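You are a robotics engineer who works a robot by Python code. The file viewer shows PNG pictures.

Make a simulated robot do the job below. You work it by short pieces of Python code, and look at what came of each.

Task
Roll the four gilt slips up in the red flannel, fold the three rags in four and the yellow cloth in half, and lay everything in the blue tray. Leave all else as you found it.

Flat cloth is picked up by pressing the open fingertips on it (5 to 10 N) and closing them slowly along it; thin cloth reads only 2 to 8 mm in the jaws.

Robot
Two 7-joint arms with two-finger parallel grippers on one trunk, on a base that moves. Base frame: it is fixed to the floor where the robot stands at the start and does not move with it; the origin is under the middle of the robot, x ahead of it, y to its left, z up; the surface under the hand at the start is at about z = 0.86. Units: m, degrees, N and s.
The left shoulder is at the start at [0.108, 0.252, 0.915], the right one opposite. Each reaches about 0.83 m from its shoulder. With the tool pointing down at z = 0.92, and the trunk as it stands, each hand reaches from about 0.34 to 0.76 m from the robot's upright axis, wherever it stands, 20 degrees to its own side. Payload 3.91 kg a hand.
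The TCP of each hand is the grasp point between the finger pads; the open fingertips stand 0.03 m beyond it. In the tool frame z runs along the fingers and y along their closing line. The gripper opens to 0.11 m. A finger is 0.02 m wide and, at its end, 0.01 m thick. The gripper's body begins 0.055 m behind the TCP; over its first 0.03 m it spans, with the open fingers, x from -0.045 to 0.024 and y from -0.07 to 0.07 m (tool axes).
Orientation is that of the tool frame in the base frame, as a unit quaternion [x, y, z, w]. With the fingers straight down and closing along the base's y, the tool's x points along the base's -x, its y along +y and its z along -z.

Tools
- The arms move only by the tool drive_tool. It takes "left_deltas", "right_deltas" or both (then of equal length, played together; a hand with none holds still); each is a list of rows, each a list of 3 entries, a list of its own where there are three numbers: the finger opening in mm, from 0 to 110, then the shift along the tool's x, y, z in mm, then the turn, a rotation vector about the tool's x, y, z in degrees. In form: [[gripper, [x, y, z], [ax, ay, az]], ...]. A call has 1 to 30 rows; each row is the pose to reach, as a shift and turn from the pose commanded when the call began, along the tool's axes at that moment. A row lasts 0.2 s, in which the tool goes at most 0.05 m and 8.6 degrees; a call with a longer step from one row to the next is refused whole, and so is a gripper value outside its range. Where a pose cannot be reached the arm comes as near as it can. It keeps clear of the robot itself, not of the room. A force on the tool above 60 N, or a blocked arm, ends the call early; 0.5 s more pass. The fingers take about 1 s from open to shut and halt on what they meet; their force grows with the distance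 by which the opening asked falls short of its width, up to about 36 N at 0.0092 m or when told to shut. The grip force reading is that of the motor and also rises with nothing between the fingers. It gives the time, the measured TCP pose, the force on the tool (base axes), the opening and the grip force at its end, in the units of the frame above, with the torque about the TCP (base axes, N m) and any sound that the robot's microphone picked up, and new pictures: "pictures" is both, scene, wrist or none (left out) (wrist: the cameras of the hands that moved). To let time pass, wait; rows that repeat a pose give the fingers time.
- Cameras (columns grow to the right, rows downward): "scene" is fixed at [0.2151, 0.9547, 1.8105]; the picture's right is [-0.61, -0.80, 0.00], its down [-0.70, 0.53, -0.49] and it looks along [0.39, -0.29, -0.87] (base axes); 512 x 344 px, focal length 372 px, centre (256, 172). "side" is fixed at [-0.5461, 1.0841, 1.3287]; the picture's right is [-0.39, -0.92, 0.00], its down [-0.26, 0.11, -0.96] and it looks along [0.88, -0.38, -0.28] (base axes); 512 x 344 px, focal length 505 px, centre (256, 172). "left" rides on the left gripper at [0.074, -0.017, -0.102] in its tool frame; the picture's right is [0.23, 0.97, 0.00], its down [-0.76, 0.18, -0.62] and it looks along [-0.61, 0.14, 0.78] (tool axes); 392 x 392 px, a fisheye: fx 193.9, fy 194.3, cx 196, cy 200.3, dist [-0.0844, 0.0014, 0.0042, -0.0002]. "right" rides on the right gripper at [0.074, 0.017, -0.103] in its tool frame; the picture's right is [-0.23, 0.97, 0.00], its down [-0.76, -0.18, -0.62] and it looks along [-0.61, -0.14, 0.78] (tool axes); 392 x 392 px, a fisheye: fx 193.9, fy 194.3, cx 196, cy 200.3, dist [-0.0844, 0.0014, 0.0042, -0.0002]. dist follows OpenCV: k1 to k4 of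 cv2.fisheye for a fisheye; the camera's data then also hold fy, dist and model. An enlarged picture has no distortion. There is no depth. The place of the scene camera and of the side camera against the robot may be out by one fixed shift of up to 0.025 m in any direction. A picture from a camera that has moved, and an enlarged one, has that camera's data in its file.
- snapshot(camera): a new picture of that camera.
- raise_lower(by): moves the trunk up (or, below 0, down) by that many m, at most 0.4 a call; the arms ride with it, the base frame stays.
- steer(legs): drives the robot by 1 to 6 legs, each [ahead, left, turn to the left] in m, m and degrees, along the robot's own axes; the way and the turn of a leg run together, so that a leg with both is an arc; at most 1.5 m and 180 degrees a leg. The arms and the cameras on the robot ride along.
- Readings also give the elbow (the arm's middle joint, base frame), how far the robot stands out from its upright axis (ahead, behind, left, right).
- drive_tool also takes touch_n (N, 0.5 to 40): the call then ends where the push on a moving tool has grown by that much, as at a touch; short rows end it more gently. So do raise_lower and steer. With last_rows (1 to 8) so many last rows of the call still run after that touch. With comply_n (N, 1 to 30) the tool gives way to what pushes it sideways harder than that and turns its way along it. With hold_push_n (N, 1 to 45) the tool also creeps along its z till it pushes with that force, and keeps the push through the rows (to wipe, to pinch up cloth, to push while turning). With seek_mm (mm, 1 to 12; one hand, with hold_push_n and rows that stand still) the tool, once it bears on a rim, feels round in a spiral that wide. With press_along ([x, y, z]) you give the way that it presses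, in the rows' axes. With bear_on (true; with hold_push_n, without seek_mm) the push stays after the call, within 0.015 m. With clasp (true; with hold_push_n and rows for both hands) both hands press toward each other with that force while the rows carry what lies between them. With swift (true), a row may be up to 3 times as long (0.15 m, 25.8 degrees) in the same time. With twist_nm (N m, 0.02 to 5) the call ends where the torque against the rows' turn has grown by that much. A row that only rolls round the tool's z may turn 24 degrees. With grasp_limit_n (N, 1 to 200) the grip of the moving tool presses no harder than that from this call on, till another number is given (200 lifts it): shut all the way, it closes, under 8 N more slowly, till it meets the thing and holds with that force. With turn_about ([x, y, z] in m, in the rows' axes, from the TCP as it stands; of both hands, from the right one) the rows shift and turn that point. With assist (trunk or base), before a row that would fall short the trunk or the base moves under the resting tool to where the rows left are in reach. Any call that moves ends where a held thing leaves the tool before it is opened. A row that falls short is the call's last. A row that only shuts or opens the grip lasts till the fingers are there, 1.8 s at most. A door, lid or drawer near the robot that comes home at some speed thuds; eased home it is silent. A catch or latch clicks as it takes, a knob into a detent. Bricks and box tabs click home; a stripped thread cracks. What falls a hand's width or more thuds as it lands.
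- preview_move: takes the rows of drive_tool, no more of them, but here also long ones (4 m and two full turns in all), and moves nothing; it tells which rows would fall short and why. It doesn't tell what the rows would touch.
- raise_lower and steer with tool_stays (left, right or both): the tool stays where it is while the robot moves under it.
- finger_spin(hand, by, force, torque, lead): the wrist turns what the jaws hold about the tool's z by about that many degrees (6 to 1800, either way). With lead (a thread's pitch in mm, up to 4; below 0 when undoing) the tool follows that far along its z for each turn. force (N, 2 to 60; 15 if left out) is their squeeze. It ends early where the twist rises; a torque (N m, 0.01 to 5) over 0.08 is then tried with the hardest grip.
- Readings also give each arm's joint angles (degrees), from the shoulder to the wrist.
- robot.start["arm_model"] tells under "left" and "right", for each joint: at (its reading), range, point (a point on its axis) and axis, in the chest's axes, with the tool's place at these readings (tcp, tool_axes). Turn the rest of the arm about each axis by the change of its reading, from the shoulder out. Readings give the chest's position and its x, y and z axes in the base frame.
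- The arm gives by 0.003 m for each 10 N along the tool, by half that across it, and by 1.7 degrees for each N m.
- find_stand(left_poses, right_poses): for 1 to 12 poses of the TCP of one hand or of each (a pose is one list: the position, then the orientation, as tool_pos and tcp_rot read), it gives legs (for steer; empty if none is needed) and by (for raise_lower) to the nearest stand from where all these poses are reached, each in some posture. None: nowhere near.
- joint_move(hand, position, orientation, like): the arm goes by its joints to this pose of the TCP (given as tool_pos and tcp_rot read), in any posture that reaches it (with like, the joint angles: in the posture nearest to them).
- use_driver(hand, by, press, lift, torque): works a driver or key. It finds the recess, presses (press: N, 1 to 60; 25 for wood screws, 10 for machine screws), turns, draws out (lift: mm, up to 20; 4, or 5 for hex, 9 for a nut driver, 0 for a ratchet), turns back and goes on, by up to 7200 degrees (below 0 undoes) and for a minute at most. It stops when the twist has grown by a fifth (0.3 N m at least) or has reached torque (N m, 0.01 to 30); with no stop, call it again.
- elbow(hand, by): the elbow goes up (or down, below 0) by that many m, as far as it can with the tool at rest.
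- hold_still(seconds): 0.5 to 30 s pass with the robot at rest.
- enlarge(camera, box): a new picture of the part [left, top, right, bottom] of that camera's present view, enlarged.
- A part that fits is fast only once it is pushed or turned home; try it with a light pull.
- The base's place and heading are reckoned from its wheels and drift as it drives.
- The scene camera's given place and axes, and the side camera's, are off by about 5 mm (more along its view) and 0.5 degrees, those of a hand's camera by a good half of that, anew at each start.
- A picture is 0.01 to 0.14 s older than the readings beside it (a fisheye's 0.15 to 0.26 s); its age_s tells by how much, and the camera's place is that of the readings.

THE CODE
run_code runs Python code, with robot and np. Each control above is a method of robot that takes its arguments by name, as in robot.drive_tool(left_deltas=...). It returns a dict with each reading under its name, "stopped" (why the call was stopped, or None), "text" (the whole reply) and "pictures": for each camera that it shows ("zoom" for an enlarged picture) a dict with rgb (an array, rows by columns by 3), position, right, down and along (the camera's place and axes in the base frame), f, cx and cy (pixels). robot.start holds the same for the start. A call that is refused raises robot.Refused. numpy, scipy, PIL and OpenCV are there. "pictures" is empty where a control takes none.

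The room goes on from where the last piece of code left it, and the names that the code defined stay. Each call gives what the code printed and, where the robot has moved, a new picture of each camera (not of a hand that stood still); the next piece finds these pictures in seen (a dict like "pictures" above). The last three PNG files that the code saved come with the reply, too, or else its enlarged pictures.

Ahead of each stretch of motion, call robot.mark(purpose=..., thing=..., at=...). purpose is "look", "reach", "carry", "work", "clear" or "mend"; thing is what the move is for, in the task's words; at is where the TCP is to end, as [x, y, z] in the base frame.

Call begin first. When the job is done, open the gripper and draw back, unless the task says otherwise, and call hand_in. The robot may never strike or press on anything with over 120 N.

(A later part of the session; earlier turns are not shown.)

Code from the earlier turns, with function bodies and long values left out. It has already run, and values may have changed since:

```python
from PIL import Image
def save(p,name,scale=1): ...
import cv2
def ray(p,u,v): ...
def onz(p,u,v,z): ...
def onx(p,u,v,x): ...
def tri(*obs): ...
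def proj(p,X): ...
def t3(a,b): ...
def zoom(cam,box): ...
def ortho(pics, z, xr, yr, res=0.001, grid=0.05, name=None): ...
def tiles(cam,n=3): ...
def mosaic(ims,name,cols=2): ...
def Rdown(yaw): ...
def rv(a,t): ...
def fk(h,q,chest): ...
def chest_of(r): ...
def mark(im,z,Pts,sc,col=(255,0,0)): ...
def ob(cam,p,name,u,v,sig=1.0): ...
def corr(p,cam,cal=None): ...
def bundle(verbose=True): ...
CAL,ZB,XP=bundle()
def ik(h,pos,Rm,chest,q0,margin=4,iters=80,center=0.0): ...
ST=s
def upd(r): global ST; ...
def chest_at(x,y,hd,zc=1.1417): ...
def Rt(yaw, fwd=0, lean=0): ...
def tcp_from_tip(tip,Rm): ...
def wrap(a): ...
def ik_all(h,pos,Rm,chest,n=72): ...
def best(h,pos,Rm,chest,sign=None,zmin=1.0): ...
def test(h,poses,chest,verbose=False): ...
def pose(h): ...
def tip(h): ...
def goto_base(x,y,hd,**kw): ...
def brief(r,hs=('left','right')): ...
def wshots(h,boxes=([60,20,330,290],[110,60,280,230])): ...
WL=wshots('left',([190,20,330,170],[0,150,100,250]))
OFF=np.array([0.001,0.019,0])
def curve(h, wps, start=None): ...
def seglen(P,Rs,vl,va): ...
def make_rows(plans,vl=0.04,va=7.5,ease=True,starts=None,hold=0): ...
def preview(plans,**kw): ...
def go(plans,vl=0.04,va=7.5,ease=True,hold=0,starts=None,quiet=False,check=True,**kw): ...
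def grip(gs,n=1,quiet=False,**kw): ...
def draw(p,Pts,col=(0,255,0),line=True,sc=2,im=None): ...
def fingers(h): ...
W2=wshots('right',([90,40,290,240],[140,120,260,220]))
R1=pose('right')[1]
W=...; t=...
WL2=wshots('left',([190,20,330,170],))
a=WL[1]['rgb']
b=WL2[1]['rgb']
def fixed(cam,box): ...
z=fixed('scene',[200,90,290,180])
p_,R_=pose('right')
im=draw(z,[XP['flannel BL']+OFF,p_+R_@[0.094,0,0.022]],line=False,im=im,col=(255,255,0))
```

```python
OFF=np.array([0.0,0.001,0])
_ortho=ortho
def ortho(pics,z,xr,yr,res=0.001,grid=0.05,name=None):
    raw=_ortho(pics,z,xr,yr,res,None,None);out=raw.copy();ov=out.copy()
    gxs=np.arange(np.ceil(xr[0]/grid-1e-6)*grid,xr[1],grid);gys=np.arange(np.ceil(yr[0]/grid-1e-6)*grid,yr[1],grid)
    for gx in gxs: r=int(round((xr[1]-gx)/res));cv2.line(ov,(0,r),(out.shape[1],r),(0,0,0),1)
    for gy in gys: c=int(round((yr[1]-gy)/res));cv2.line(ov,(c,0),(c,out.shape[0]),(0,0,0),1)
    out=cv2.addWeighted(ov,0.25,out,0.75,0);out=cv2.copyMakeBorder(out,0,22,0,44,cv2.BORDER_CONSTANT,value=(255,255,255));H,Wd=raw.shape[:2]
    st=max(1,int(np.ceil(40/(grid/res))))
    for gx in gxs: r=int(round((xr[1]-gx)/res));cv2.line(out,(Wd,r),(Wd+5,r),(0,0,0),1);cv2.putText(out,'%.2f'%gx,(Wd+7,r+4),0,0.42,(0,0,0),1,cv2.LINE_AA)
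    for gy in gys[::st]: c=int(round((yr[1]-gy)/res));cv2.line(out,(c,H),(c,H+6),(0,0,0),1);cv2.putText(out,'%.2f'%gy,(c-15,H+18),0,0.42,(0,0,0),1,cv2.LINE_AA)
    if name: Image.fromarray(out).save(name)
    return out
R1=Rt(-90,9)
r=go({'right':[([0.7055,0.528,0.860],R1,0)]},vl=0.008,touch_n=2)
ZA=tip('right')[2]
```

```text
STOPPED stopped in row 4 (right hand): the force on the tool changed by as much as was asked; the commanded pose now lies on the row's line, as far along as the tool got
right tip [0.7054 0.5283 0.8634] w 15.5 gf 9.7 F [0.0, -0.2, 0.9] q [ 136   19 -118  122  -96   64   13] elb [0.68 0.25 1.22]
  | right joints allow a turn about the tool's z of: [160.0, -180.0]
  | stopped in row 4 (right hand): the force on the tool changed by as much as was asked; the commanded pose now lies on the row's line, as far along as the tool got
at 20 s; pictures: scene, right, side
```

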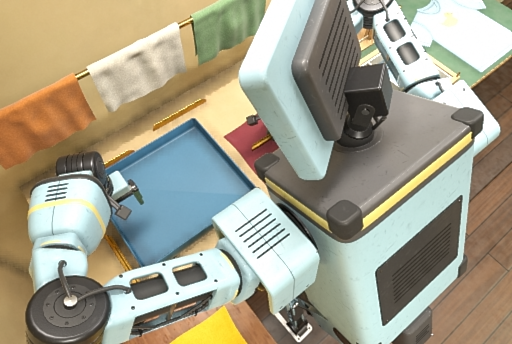

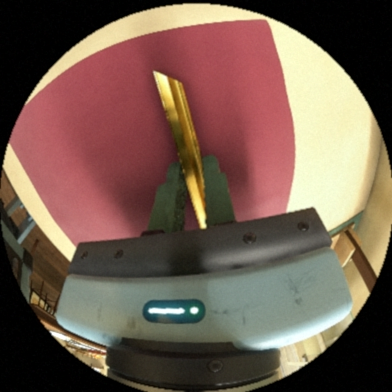

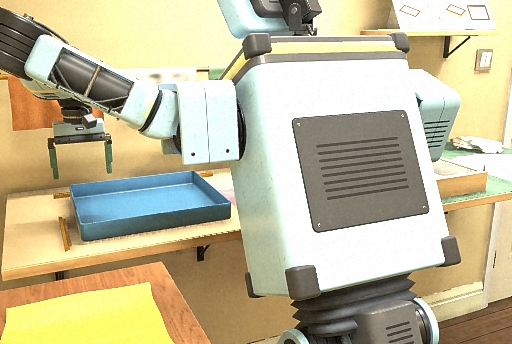

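```python
robot.mark(purpose='clear',thing='gilt slip',at=[0.70,0.53,0.93])
t=tip('right');R1=pose('right')[1]
go({'right':[(t+[0,0,0.0015],R1,27)]},hold=1,quiet=True)
robot.mark(purpose='reach',thing='gilt slip',at=[0.949,0.692,0.884])
R2=Rt(-90,8,-50)
r=go({'right':[(t+[-0.003,0,0.03],R1,30),([0.80,0.61,0.905],Rt(-90,8,-42),32),([0.87,0.655,0.89],R2,32),([0.949,0.685,0.888],R2,32)]})
W=wshots('right',([90,40,290,240],))
ortho(W,0.870,(0.90,1.0),(0.62,0.86),res=0.0003,grid=0.01,name='a.png');save(W[1],'b.png',2)
```

```text
right tip [0.9488 0.6858 0.8878] w 30.3 gf 0.0 F [0.5, -0.7, 0.6] q [105   8 -86  53 -62  48 -66] elb [0.7  0.32 1.06]
  | right joints allow a turn about the tool's z of: [270.0, -110.0]
at 24 s; pictures: scene, right, side, a.png, b.png
```

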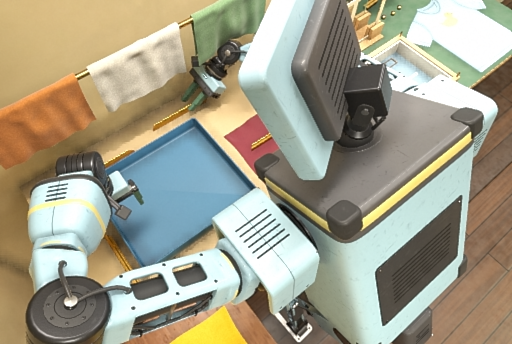

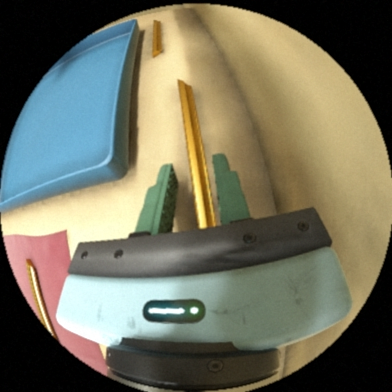

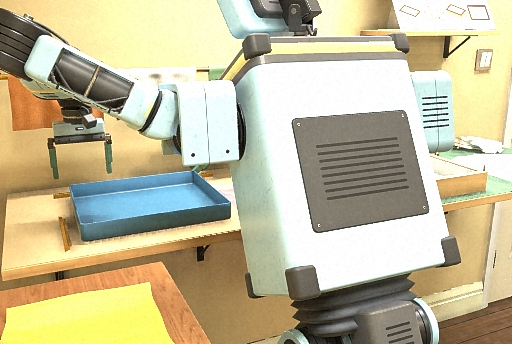

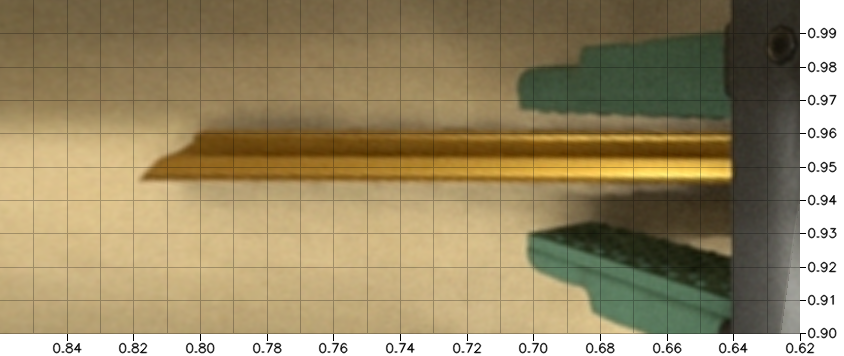

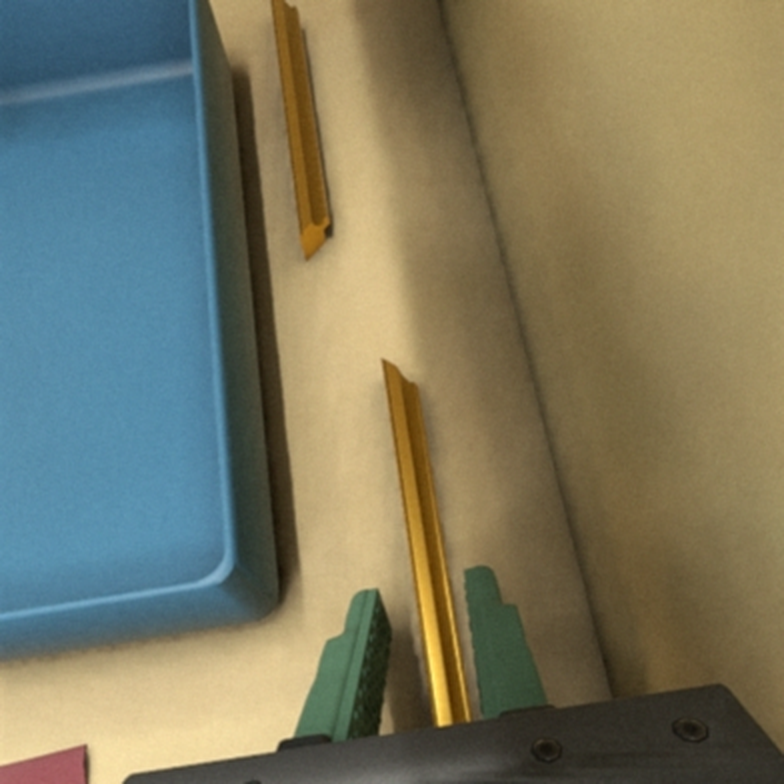

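```python
R2=Rt(-90,6,-50)
r=go({'right':[([0.9522,0.713,0.878],R2,28),([0.9535,0.723,0.860],R2,28)]},vl=0.012,touch_n=2.5)
t=tip('right');R2=pose('right')[1]
r=go({'right':[([0.953,t[1],t[2]-0.0003],R2,20)]},quiet=True,grasp_limit_n=15)
r=grip({'right':0},grasp_limit_n=15);ZP2=tip('right');print(ZP2)
save(zoom('right',[130,110,270,230]),'b.png',2)
```

```text
STOPPED stopped in row 6 (right hand): the force on the tool changed by as much as was asked; the commanded pose now lies on the row's line, as far along as the tool got
right tip [0.9531 0.7187 0.8701] w 27.4 gf 0.0 F [0.4, -0.6, 0.6] q [103   0 -85  42 -61  50 -69] elb [0.69 0.37 1.05]
  | right joints allow a turn about the tool's z of: [260.0, -100.0]
  | stopped in row 6 (right hand): the force on the tool changed by as much as was asked; the commanded pose now lies on the row's line, as far along as the tool got
right tip [0.9532 0.7184 0.87  ] w 15.2 gf 13.5 F [0.6, -0.9, 0.7] q [103   0 -85  42 -61  50 -68] elb [0.69 0.37 1.05]
  | right joints allow a turn about the tool's z of: [260.0, -100.0]
[0.9532 0.7184 0.87  ]
at 28 s; pictures: scene, right, side, b.png
```

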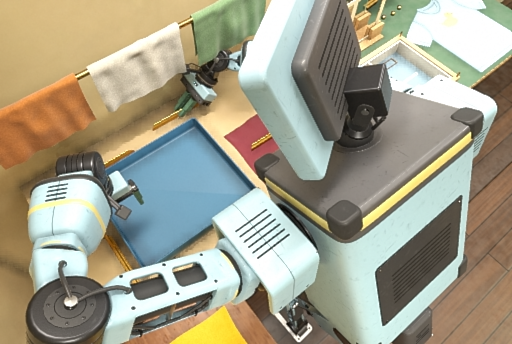

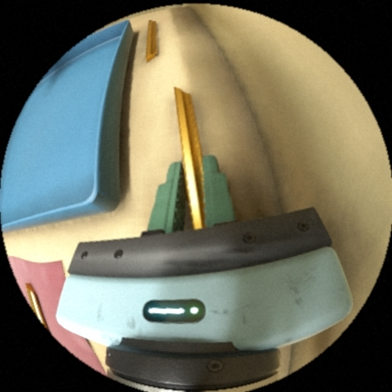

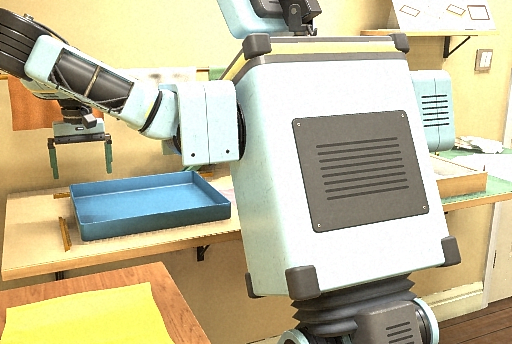

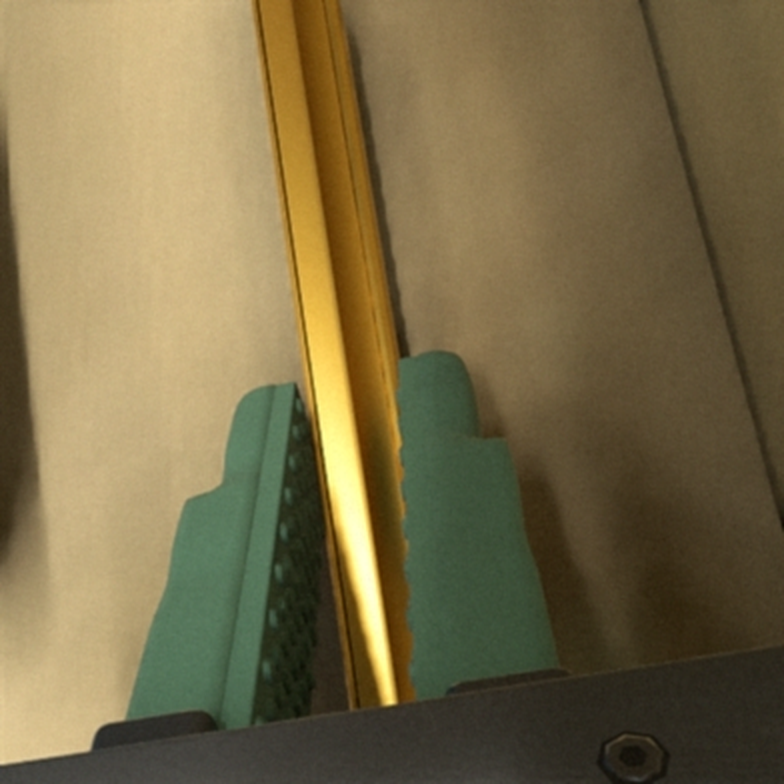

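```python
c=chest_of(ST);Rm=Rt(-90,6,-50)
Q,E,mg=ik_all('right',tcp_from_tip([0.7055,0.513,0.883],Rm),Rm,c,36)
for q,e,m in zip(Q,E,mg):
    if m>0 and q[5]>0:print(q.round(0),e.round(2),round(m))
robot.mark(purpose='carry',thing='gilt slip',at=[0.703,0.49,0.90])
r=go({'right':[([0.948,0.70,0.884],Rt(-90,10,-50),0),([0.908,0.675,0.895],Rt(-90,22,-50),0),([0.892,0.655,0.93],Rt(-90,22,-50),0),([0.79,0.59,0.935],Rt(-90,12,-50),0),([0.72,0.53,0.915],Rt(-90,6,-50),0)]},vl=0.03)
W=wshots('right',([90,40,290,240],));save(W[1],'b.png',2)
```

```text
[  39.    7.   -6.  127. -118.  108.  -50.] [0.47 0.3  0.82] 7
[  41.   16.  -12.  127. -113.   99.  -45.] [0.47 0.25 0.83] 16
[  43.   24.  -17.  127. -109.   91.  -42.] [0.48 0.21 0.84] 17
[  47.   32.  -24.  127. -105.   82.  -39.] [0.49 0.17 0.87] 17
[  52.   40.  -32.  127. -102.   73.  -37.] [0.5  0.13 0.9 ] 17
[ 59.  47. -42. 127. -98.  64. -36.] [0.52 0.11 0.94] 17
[ 69.  53. -55. 127. -95.  55. -34.] [0.53 0.09 0.98] 17
[ 82.  57. -71. 127. -92.  46. -34.] [0.54 0.07 1.02] 17
[ 98.  58. -89. 127. -88.  36. -34.] [0.56 0.07 1.07] 17
[ 114.   57. -107.  127.  -83.   27.  -35.] [0.57 0.07 1.11] 17
[ 127.   53. -124.  127.  -75.   18.  -40.] [0.59 0.08 1.15] 17
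[ 137.   48. -137.  127.  -55.   10.  -56.] [0.6  0.1  1.19] 10
[ 145.   41. -147.  127.   17.    6. -125.] [0.61 0.13 1.23] 0
[-53. 127.  56. 127. -75.  18. -40.] [0.59 0.08 1.15] 13
[-43. 132.  43. 127. -55.  10. -56.] [0.6  0.1  1.19] 15
[ -35.  139.   33.  127.   17.    6. -125.] [0.61 0.13 1.23] 8
[ -30.  147.   25.  127.   65.   12. -169.] [0.62 0.16 1.26] 0
right tip [0.7195 0.5308 0.9161] w 15.2 gf 13.7 F [0.5, -0.8, 0.8] q [ 115   54 -102  126  -82   31  -30] elb [0.59 0.08 1.12]
  | right joints allow a turn about the tool's z of: [290.0, -140.0]
at 31 s; pictures: scene, right, side, b.png
```

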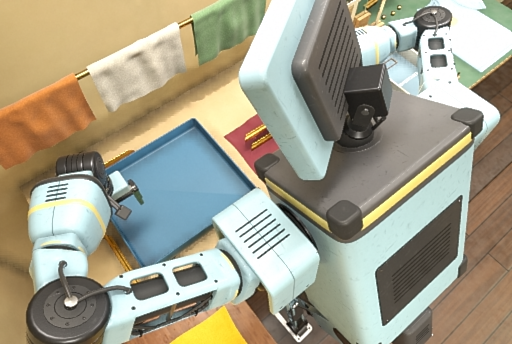

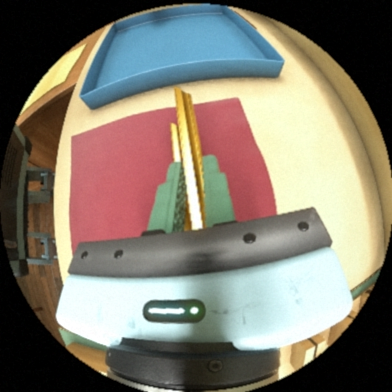

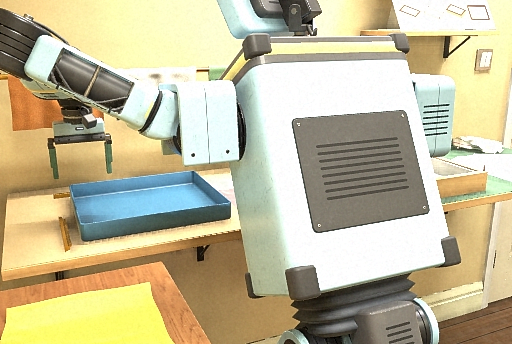

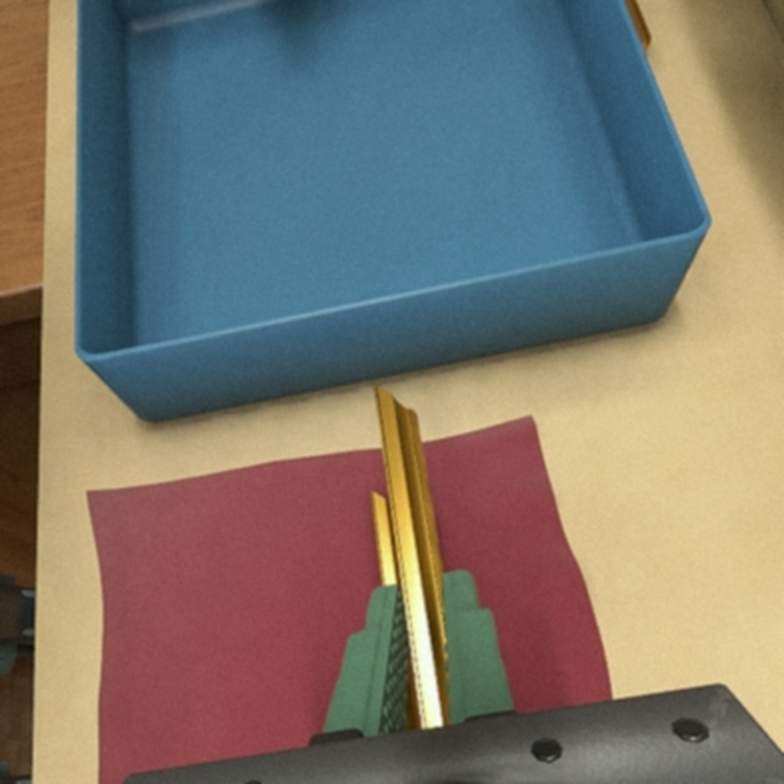

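```python
z=corr(zoom('right',[150,80,230,170]),'right');save(z,'b.png',2.5)
print('A edge',onz(W[1],371/2,491/2,0.872),onz(W[1],383/2,584/2,0.872))
zt=tip('right')[2]+0.001
print('held edge',zt,onz(W[1],376/2,386/2,zt),onz(W[1],397/2,584/2,zt),tip('right'))
print('flannel',onz(W[1],88/2,491/2,0.860),onz(W[1],533/2,417/2,0.860))
```

```text
A edge [0.6993 0.614  0.872 ] [0.6987 0.5615 0.872 ]
held edge 0.9170745222395145 [0.7135 0.6295 0.9171] [0.7099 0.54   0.9171] [0.7195 0.5308 0.9161]
flannel [0.5304 0.6588 0.86  ] [0.7938 0.6494 0.86  ]
at 31 s; pictures: b.png
```

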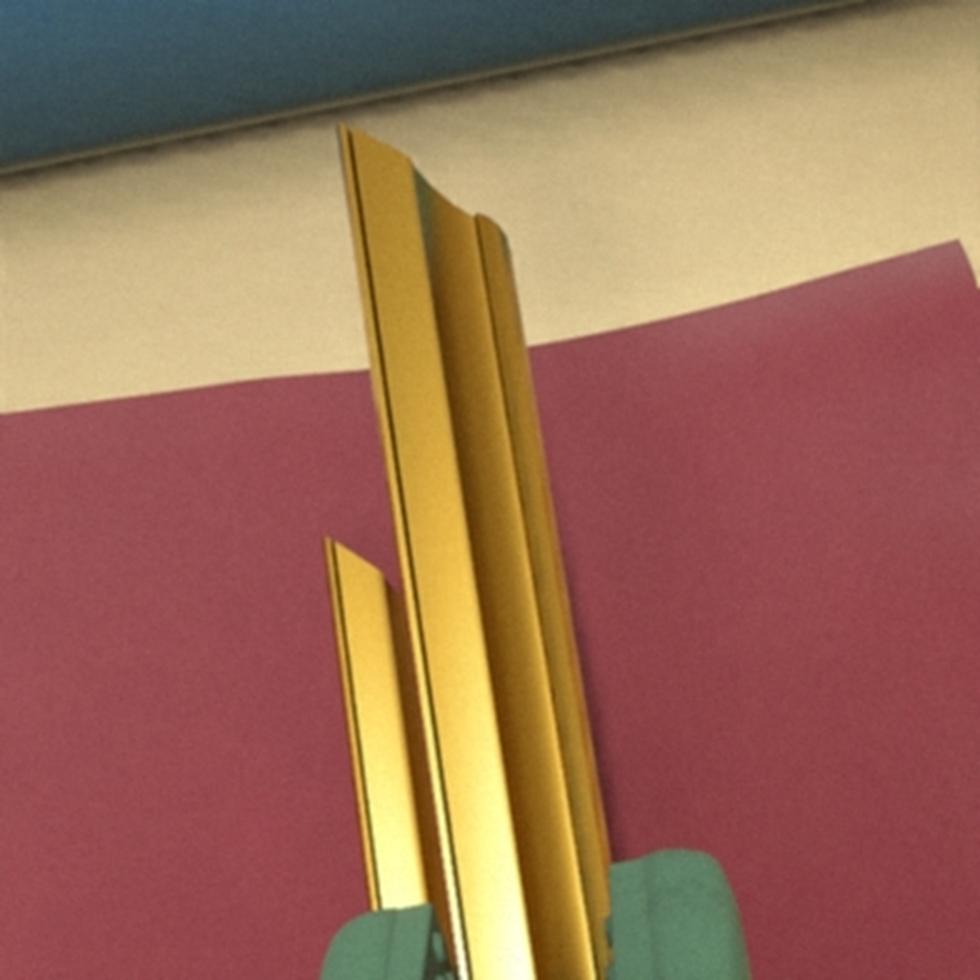

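```python
print('A edge',onz(z,325/2.5,537/2.5,0.872),onz(z,369/2.5,908/2.5,0.872))
print('held top groove',onz(z,348/2.5,128/2.5,zt),onz(z,452/2.5,908/2.5,zt),'A groove',onz(z,333/2.5,540/2.5,0.872),onz(z,378/2.5,908/2.5,0.872))
print('held ridge',onz(z,411/2.5,160/2.5,zt),onz(z,528/2.5,908/2.5,zt),'A ridge',onz(z,383/2.5,571/2.5,0.872),onz(z,424/2.5,905/2.5,0.872))
```

```text
A edge [0.699  0.6146 0.872 ] [0.6979 0.5614 0.872 ]
held top groove [0.7136 0.6293 0.9171] [0.7119 0.5395 0.9171] A groove [0.7    0.6139 0.872 ] [0.699  0.5612 0.872 ]
held ridge [0.7196 0.6237 0.9171] [0.7191 0.5381 0.9171] A ridge [0.706 0.608 0.872] [0.7048 0.5605 0.872 ]
at 31 s; pictures: none, as the robot has not moved
```

```python
R2=Rt(-90,6,-50)
r=go({'right':[([0.707,0.516,0.896],R2,0),([0.705,0.514,0.890],R2,0)]},vl=0.015,quiet=True)
r=go({'right':[([0.705,0.514,0.878],R2,0)]},vl=0.004,touch_n=1.5)
save(zoom('right',[140,70,240,190]),'b.png',2)
```

```text
STOPPED stopped in row 4 (right hand): the force on the tool changed by as much as was asked; the commanded pose now lies on the row's line, as far along as the tool got
right tip [0.706  0.5142 0.882 ] w 15.2 gf 13.7 F [1.2, -1.0, 3.0] q [ 112   57 -106  127  -83   28  -35] elb [0.58 0.07 1.1 ]
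  | right joints allow a turn about the tool's z of: [300.0, -140.0]
  | stopped in row 4 (right hand): the force on the tool changed by as much as was asked; the commanded pose now lies on the row's line, as far along as the tool got
at 34 s; pictures: scene, right, side, b.png
```

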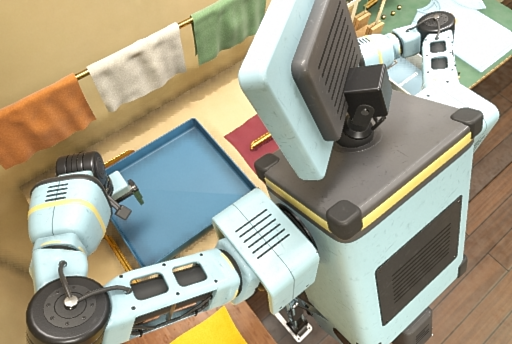

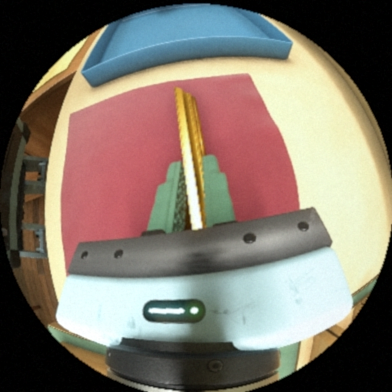

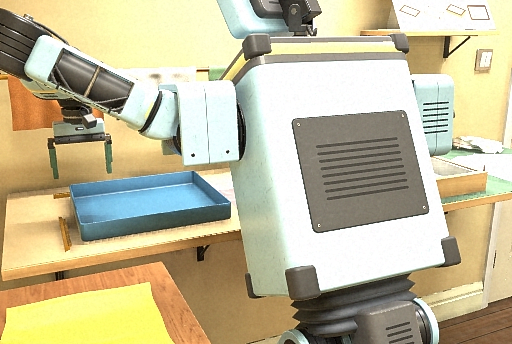

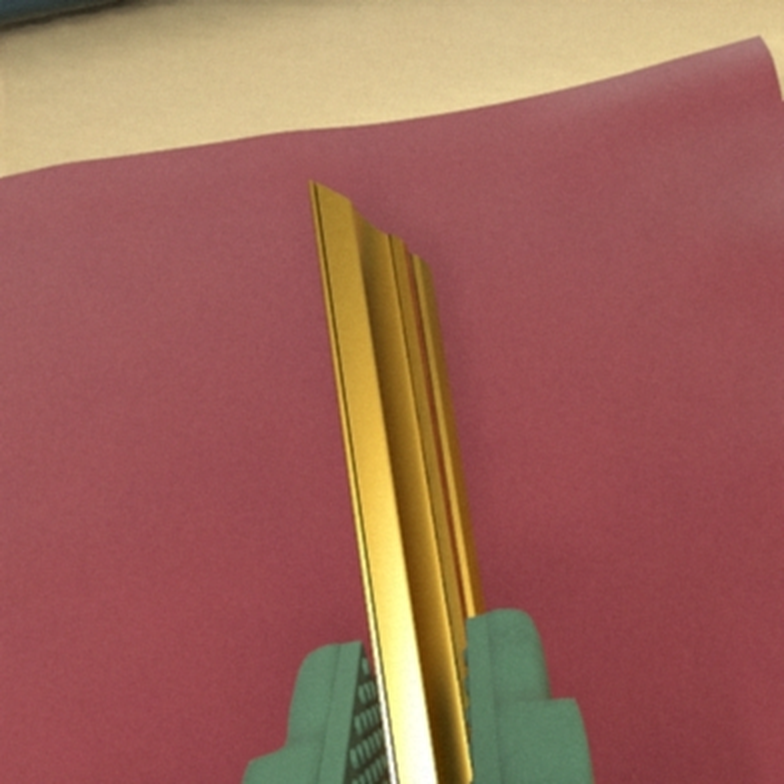

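```python
robot.mark(purpose='clear',thing='gilt slip',at=[0.70,0.45,0.99])
t=tip('right');R2=pose('right')[1]
go({'right':[(t+[0,0,0.0005],R2,30)]},hold=2,quiet=True)
r=go({'right':[(t+[-0.002,-0.01,0.025],R2,34),([0.71,0.47,0.98],Rt(-90,5,-50),40)]})
W=wshots('right',([120,80,260,220],));save(W[1],'b.png',2)
c=chest_of(ST);q0=np.array(ST['right_joint angles'])
Rm=Rt(90,0,-15);pp=tcp_from_tip([0.74,0.38,0.99],Rm)
Q,E,mg=ik_all('right',pp,Rm,c,36)
for q,e,m in zip(Q,E,mg):
    if m>5 and q[5]<0:print(q.round(0),e.round(2),round(m))
```

```text
right tip [0.7093 0.4699 0.9806] w 39.2 gf 0.0 F [0.5, -0.5, 0.4] q [120  66 -95 129 -65  42 -41] elb [0.53 0.04 1.14]
  | right joints allow a turn about the tool's z of: [250.0, -130.0]
[  91.   48.  -44.  119.   94. -107.  -24.] [0.59 0.1  1.05] 8
[102.  53. -57. 119.  98. -98. -25.] [0.58 0.08 1.09] 17
[115.  57. -74. 119. 103. -90. -27.] [0.58 0.07 1.13] 25
[130.  58. -92. 119. 107. -81. -29.] [0.57 0.07 1.18] 25
[ 145.   56. -111.  119.  113.  -73.  -32.] [0.56 0.07 1.22] 25
[ 158.   52. -126.  119.  119.  -65.  -36.] [0.55 0.09 1.26] 12
[-50. 122.  88. 119. 107. -81. -29.] [0.57 0.07 1.18] 16
[-35. 124.  69. 119. 113. -73. -32.] [0.56 0.07 1.22] 23
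[-22. 128.  54. 119. 119. -65. -36.] [0.55 0.09 1.26] 19
[-13. 133.  41. 119. 126. -57. -42.] [0.54 0.11 1.3 ] 14
[ -6. 140.  31. 119. 135. -50. -49.] [0.54 0.13 1.34] 7
at 36 s; pictures: scene, right, side, b.png
```

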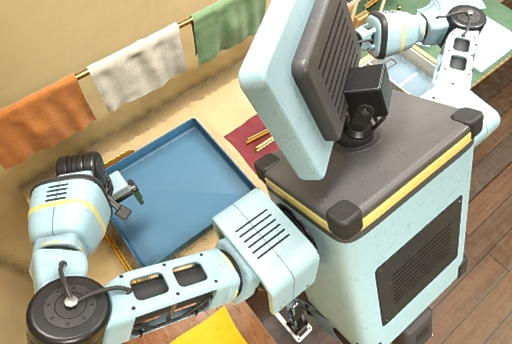

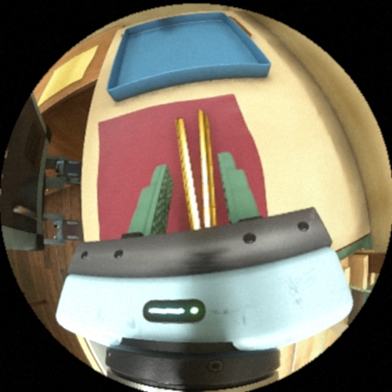

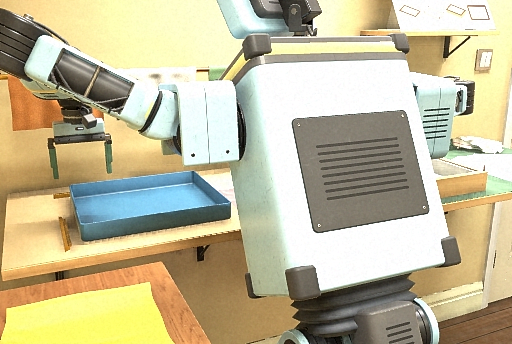

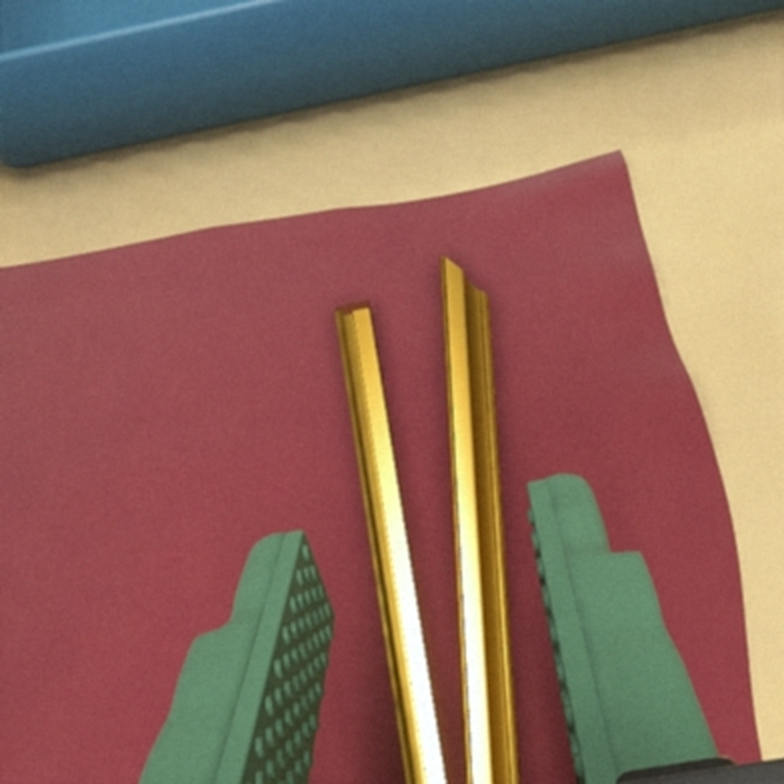

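```python
ortho(W,0.866,(0.5,0.86),(0.38,0.72),res=0.0005,grid=0.02,name='a.png')
z=fixed('scene',[215,105,285,175]);ortho(z,0.866,(0.6,0.86),(0.45,0.72),res=0.0005,grid=0.02,name='b.png');save(z,'c.png',2)
```

```text
at 36 s; pictures: a.png, b.png, c.png
```

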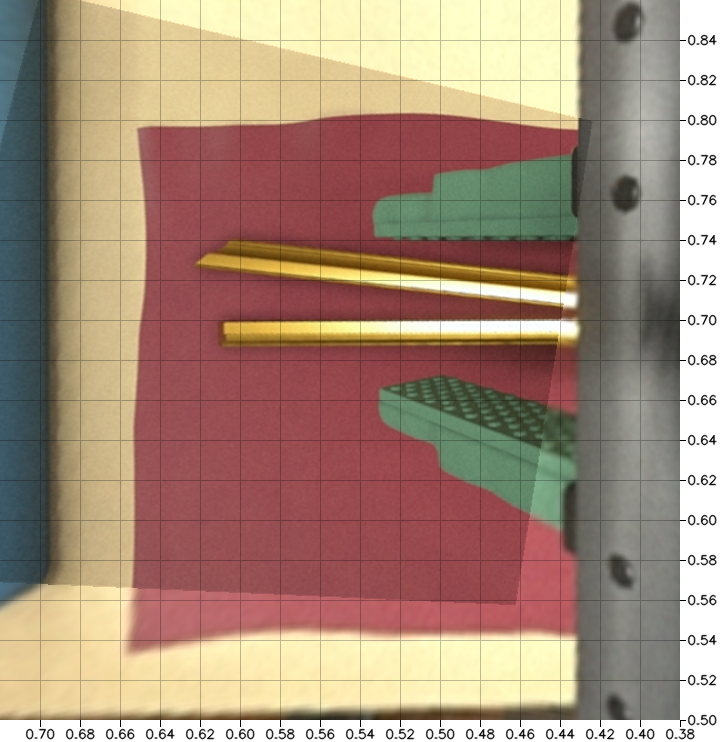

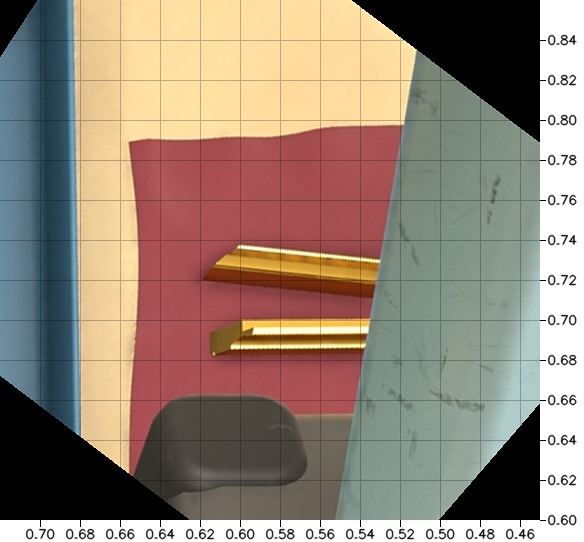

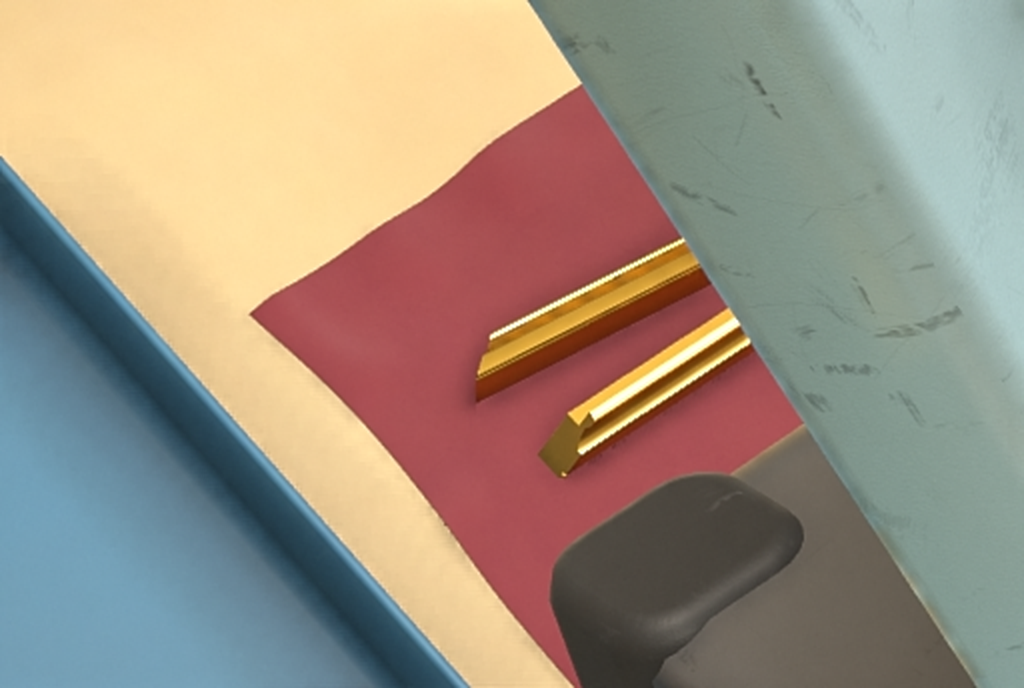

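```python
r=upd(robot.hold_still(seconds=2))
W2=wshots('right',([120,80,260,220],))
a=ortho(W,0.866,(0.64,0.82),(0.42,0.68),res=0.0004,grid=0.02);b=ortho(W2,0.866,(0.64,0.82),(0.42,0.68),res=0.0004,grid=0.02)
mosaic([a,b],'a.png')
z=corr(zoom('right',[165,100,220,160]),'right');save(z,'b.png',2)
```

```text
at 38 s; pictures: scene, side, a.png, b.png
```

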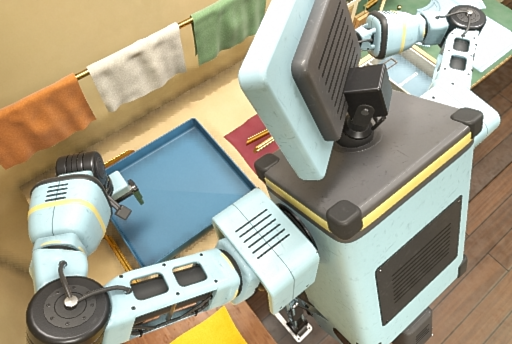

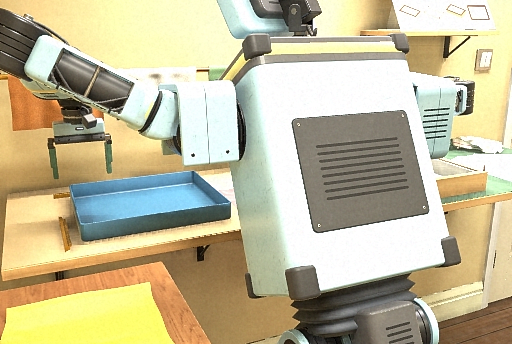

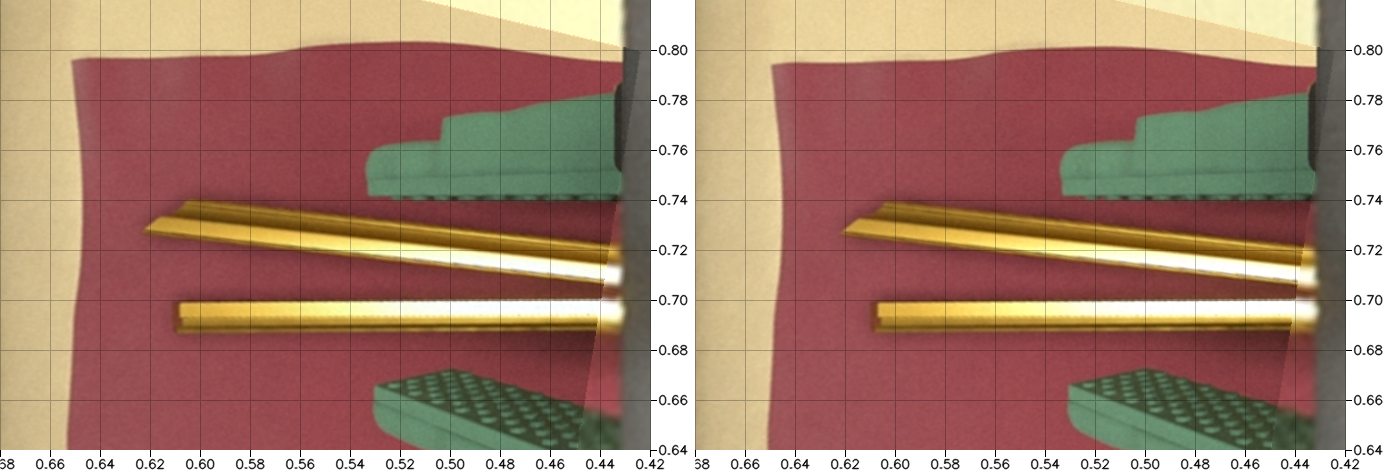

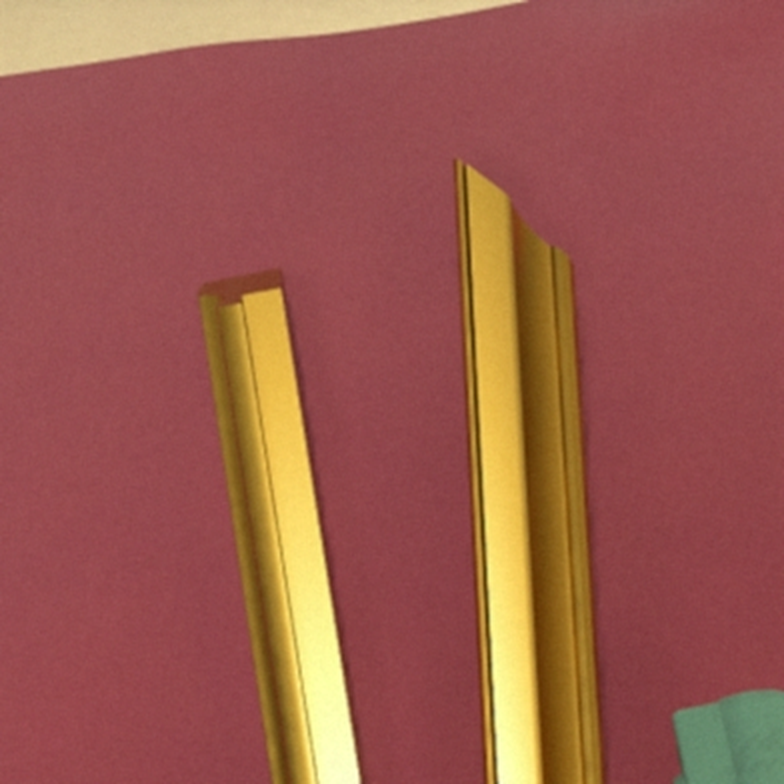

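```python
c=chest_of(ST);q0=np.array(ST['right_joint angles']);q1=np.array([130,58,-92,119,107,-81,-29.])
for u in np.linspace(0,1,9):
    p,R,P,A=fk('right',q0+(q1-q0)*u,c);print('%.2f'%u,'tip',(p+0.03*R[:,2]).round(3),'cam',(p+R@[0.085,0.017,-0.11]).round(3),'wrist',P[5].round(3))
R4=Rt(0.9)
print(preview({'left':[([0.635,1.075,0.94],R4,45),([0.626,1.081,0.915],R4,30)]}))
```

```text
0.00 tip [0.709 0.471 0.98 ] cam [0.712 0.418 1.136] wrist [0.696 0.302 1.121]
0.12 tip [0.727 0.509 1.054] cam [0.746 0.403 1.178] wrist [0.703 0.304 1.13 ]
0.25 tip [0.772 0.516 1.118] cam [0.787 0.373 1.198] wrist [0.709 0.307 1.14 ]
0.38 tip [0.83  0.496 1.15 ] cam [0.821 0.338 1.192] wrist [0.715 0.309 1.15 ]
0.50 tip [0.879 0.462 1.142] cam [0.838 0.305 1.166] wrist [0.72  0.312 1.16 ]
0.62 tip [0.901 0.428 1.102] cam [0.832 0.281 1.132] wrist [0.726 0.314 1.171]
0.75 tip [0.882 0.402 1.047] cam [0.804 0.268 1.104] wrist [0.73  0.317 1.182]
0.88 tip [0.825 0.388 1.004] cam [0.764 0.263 1.093] wrist [0.735 0.32  1.193]
1.00 tip [0.741 0.38  0.992] cam [0.723 0.261 1.105] wrist [0.739 0.323 1.204]
preview 4 rows: every row is in reach
every row is in reach
at 38 s; pictures: scene, side
```

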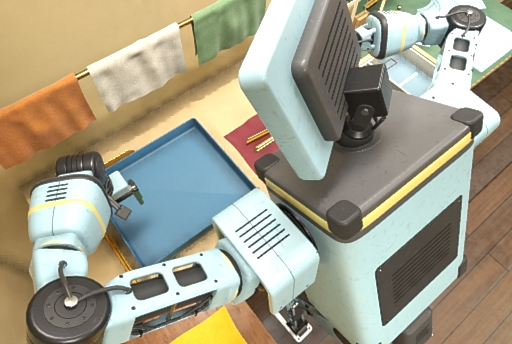

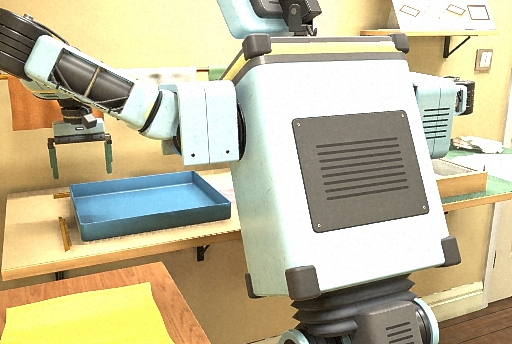

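```python
robot.mark(purpose='reach',thing='gilt slip',at=[0.626,1.081,0.89])
R4=Rt(0.9);Rp=Rt(-90,0,-35)
r=go({'left':[([0.635,1.075,0.94],R4,60),([0.626,1.083,0.908],R4,30)],'right':[([0.70,0.40,0.99],Rt(-90,2,-42),40),([0.69,0.36,0.995],Rp,40)]},vl=0.03,hold=2)
W=wshots('left',([100,40,300,240],))
ortho(W,0.869,(0.5,0.74),(1.02,1.13),res=0.0003,grid=0.01,name='a.png');save(W[1],'b.png',2)
```

```text
left tip [0.6253 1.0831 0.9076] w 30.3 gf 0.0 F [0.4, 0.2, 0.6] q [ 41 117 -34 124 104 -61  19] elb [0.36 1.14 1.27]
right tip [0.69   0.3595 0.9958] w 39.2 gf 0.0 F [0.5, -0.7, 0.4] q [129  77 -95 127 -60  68 -44] elb [0.47 0.02 1.15]
  | left joints allow a turn about the tool's z of: [190.0, -180.0]
  | right joints allow a turn about the tool's z of: [220.0, -130.0]
at 40 s; pictures: scene, right, left, side, a.png, b.png
```

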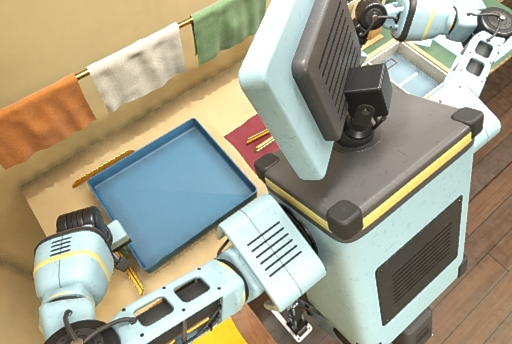

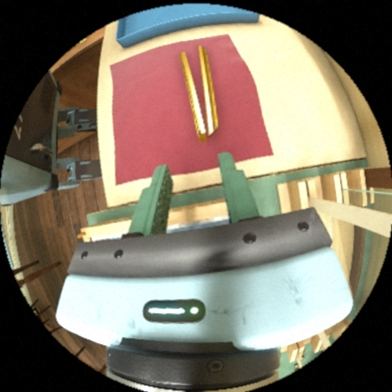

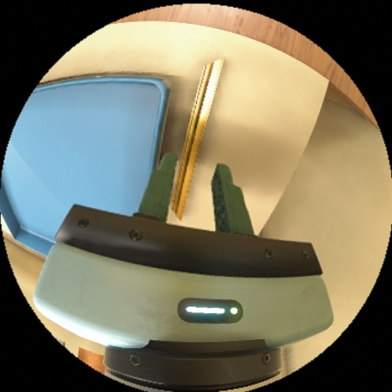

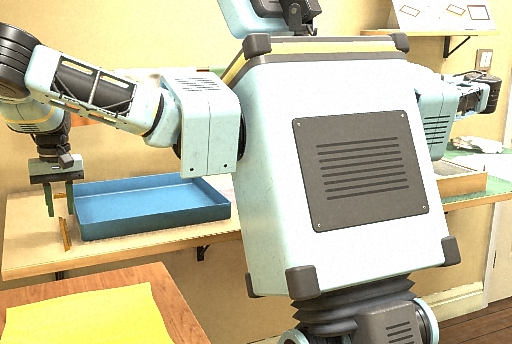

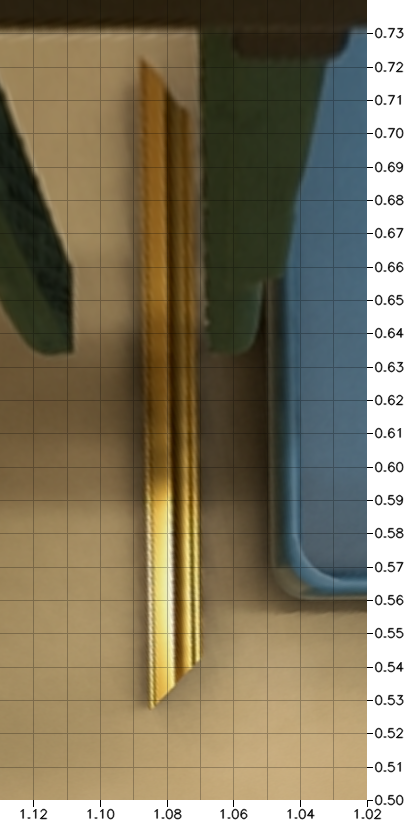

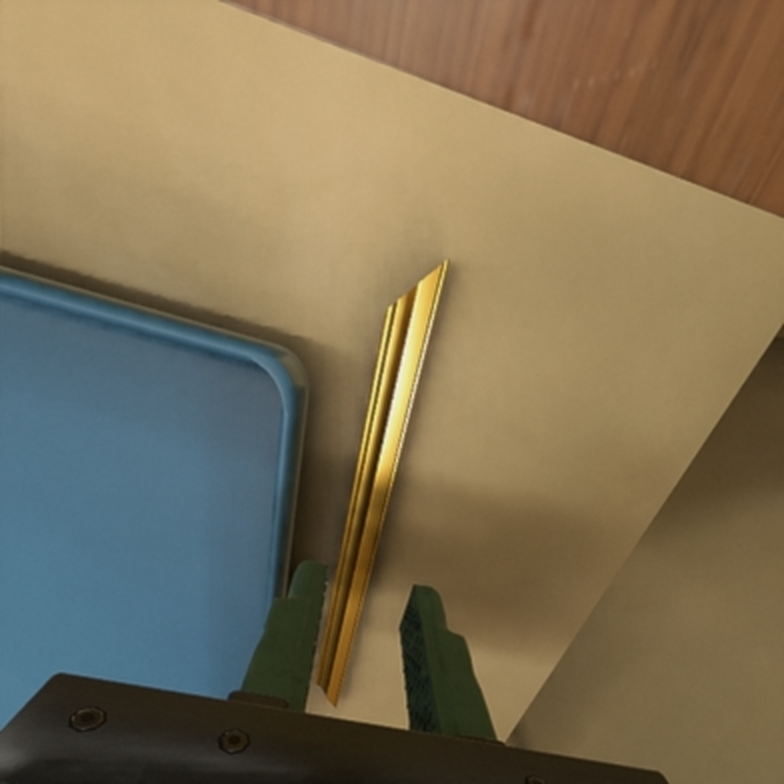

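```python
R4=Rt(0.9)
r=go({'left':[([0.625,1.081,0.885],R4,22),([0.625,1.081,0.868],R4,22)]},vl=0.02,quiet=True)
r=go({'left':[([0.625,1.081,0.852],R4,22)]},vl=0.006,touch_n=2.5)
t=tip('left')
if t[2]<0.864:
    go({'left':[(t+[0,-0.001,0.001],R4,19)]},quiet=True,grasp_limit_n=14)
    r=grip({'left':0},grasp_limit_n=14);ZP4=tip('left')
save(zoom('left',[130,110,270,230]),'b.png',2)
```

```text
STOPPED stopped in row 4 (left hand): the force on the tool changed by as much as was asked; the commanded pose now lies on the row's line, as far along as the tool got
left tip [0.6256 1.0813 0.8559] w 22.2 gf 0.0 F [-0.1, 0.3, 0.4] q [ 36 112 -36 123  95 -56  24] elb [0.37 1.15 1.24]
  | left joints allow a turn about the tool's z of: [190.0, -150.0]
  | stopped in row 4 (left hand): the force on the tool changed by as much as was asked; the commanded pose now lies on the row's line, as far along as the tool got
left tip [0.6249 1.0805 0.8571] w 15.2 gf 12.8 F [-0.1, 0.4, 0.2] q [ 36 112 -36 123  96 -58  23] elb [0.38 1.15 1.24]
  | left joints allow a turn about the tool's z of: [190.0, -150.0]
at 44 s; pictures: scene, left, side, b.png
```

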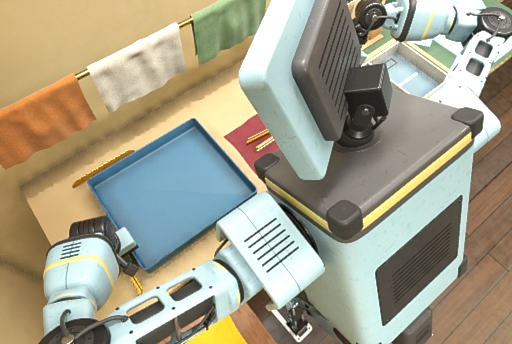

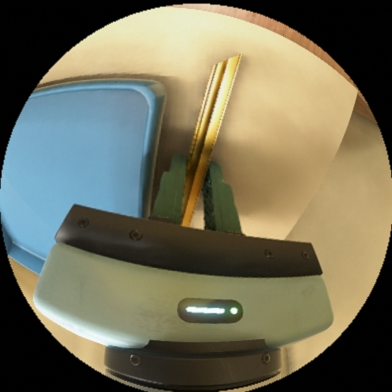

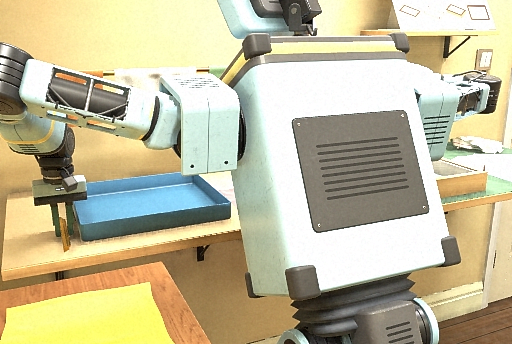

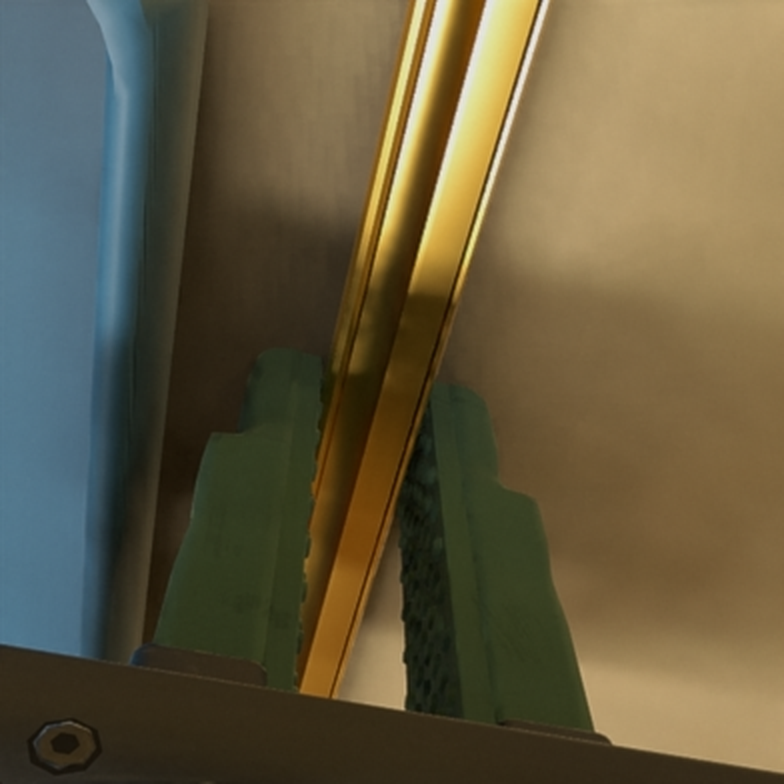

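```python
robot.mark(purpose='carry',thing='gilt slip',at=[0.667,0.512,0.89])
t=tip('left')
plan={'left':[(t+[0,0.002,0.06],R4,0),([0.68,0.95,0.945],Rt(-25),0),([0.70,0.72,0.94],Rt(-70),0),([0.672,0.55,0.915],Rt(-90),0),([0.666,0.514,0.89],Rt(-90),0)]}
t_=preview(plan)
if 'every row' in t_:
    r=go(plan)
    W=wshots('left',([100,40,300,240],));ortho(W,0.867,(0.6,0.82),(0.40,0.68),res=0.0004,grid=0.02,name='a.png')
```

```text
preview 19 rows: every row is in reach
left tip [0.6661 0.5139 0.8913] w 15.2 gf 12.5 F [-0.2, 0.5, 0.0] q [112   2 -89 104  85 -92  12] elb [0.7  0.82 1.1 ]
  | left joints allow a turn about the tool's z of: [180.0, -160.0]
at 50 s; pictures: scene, left, side, a.png
```

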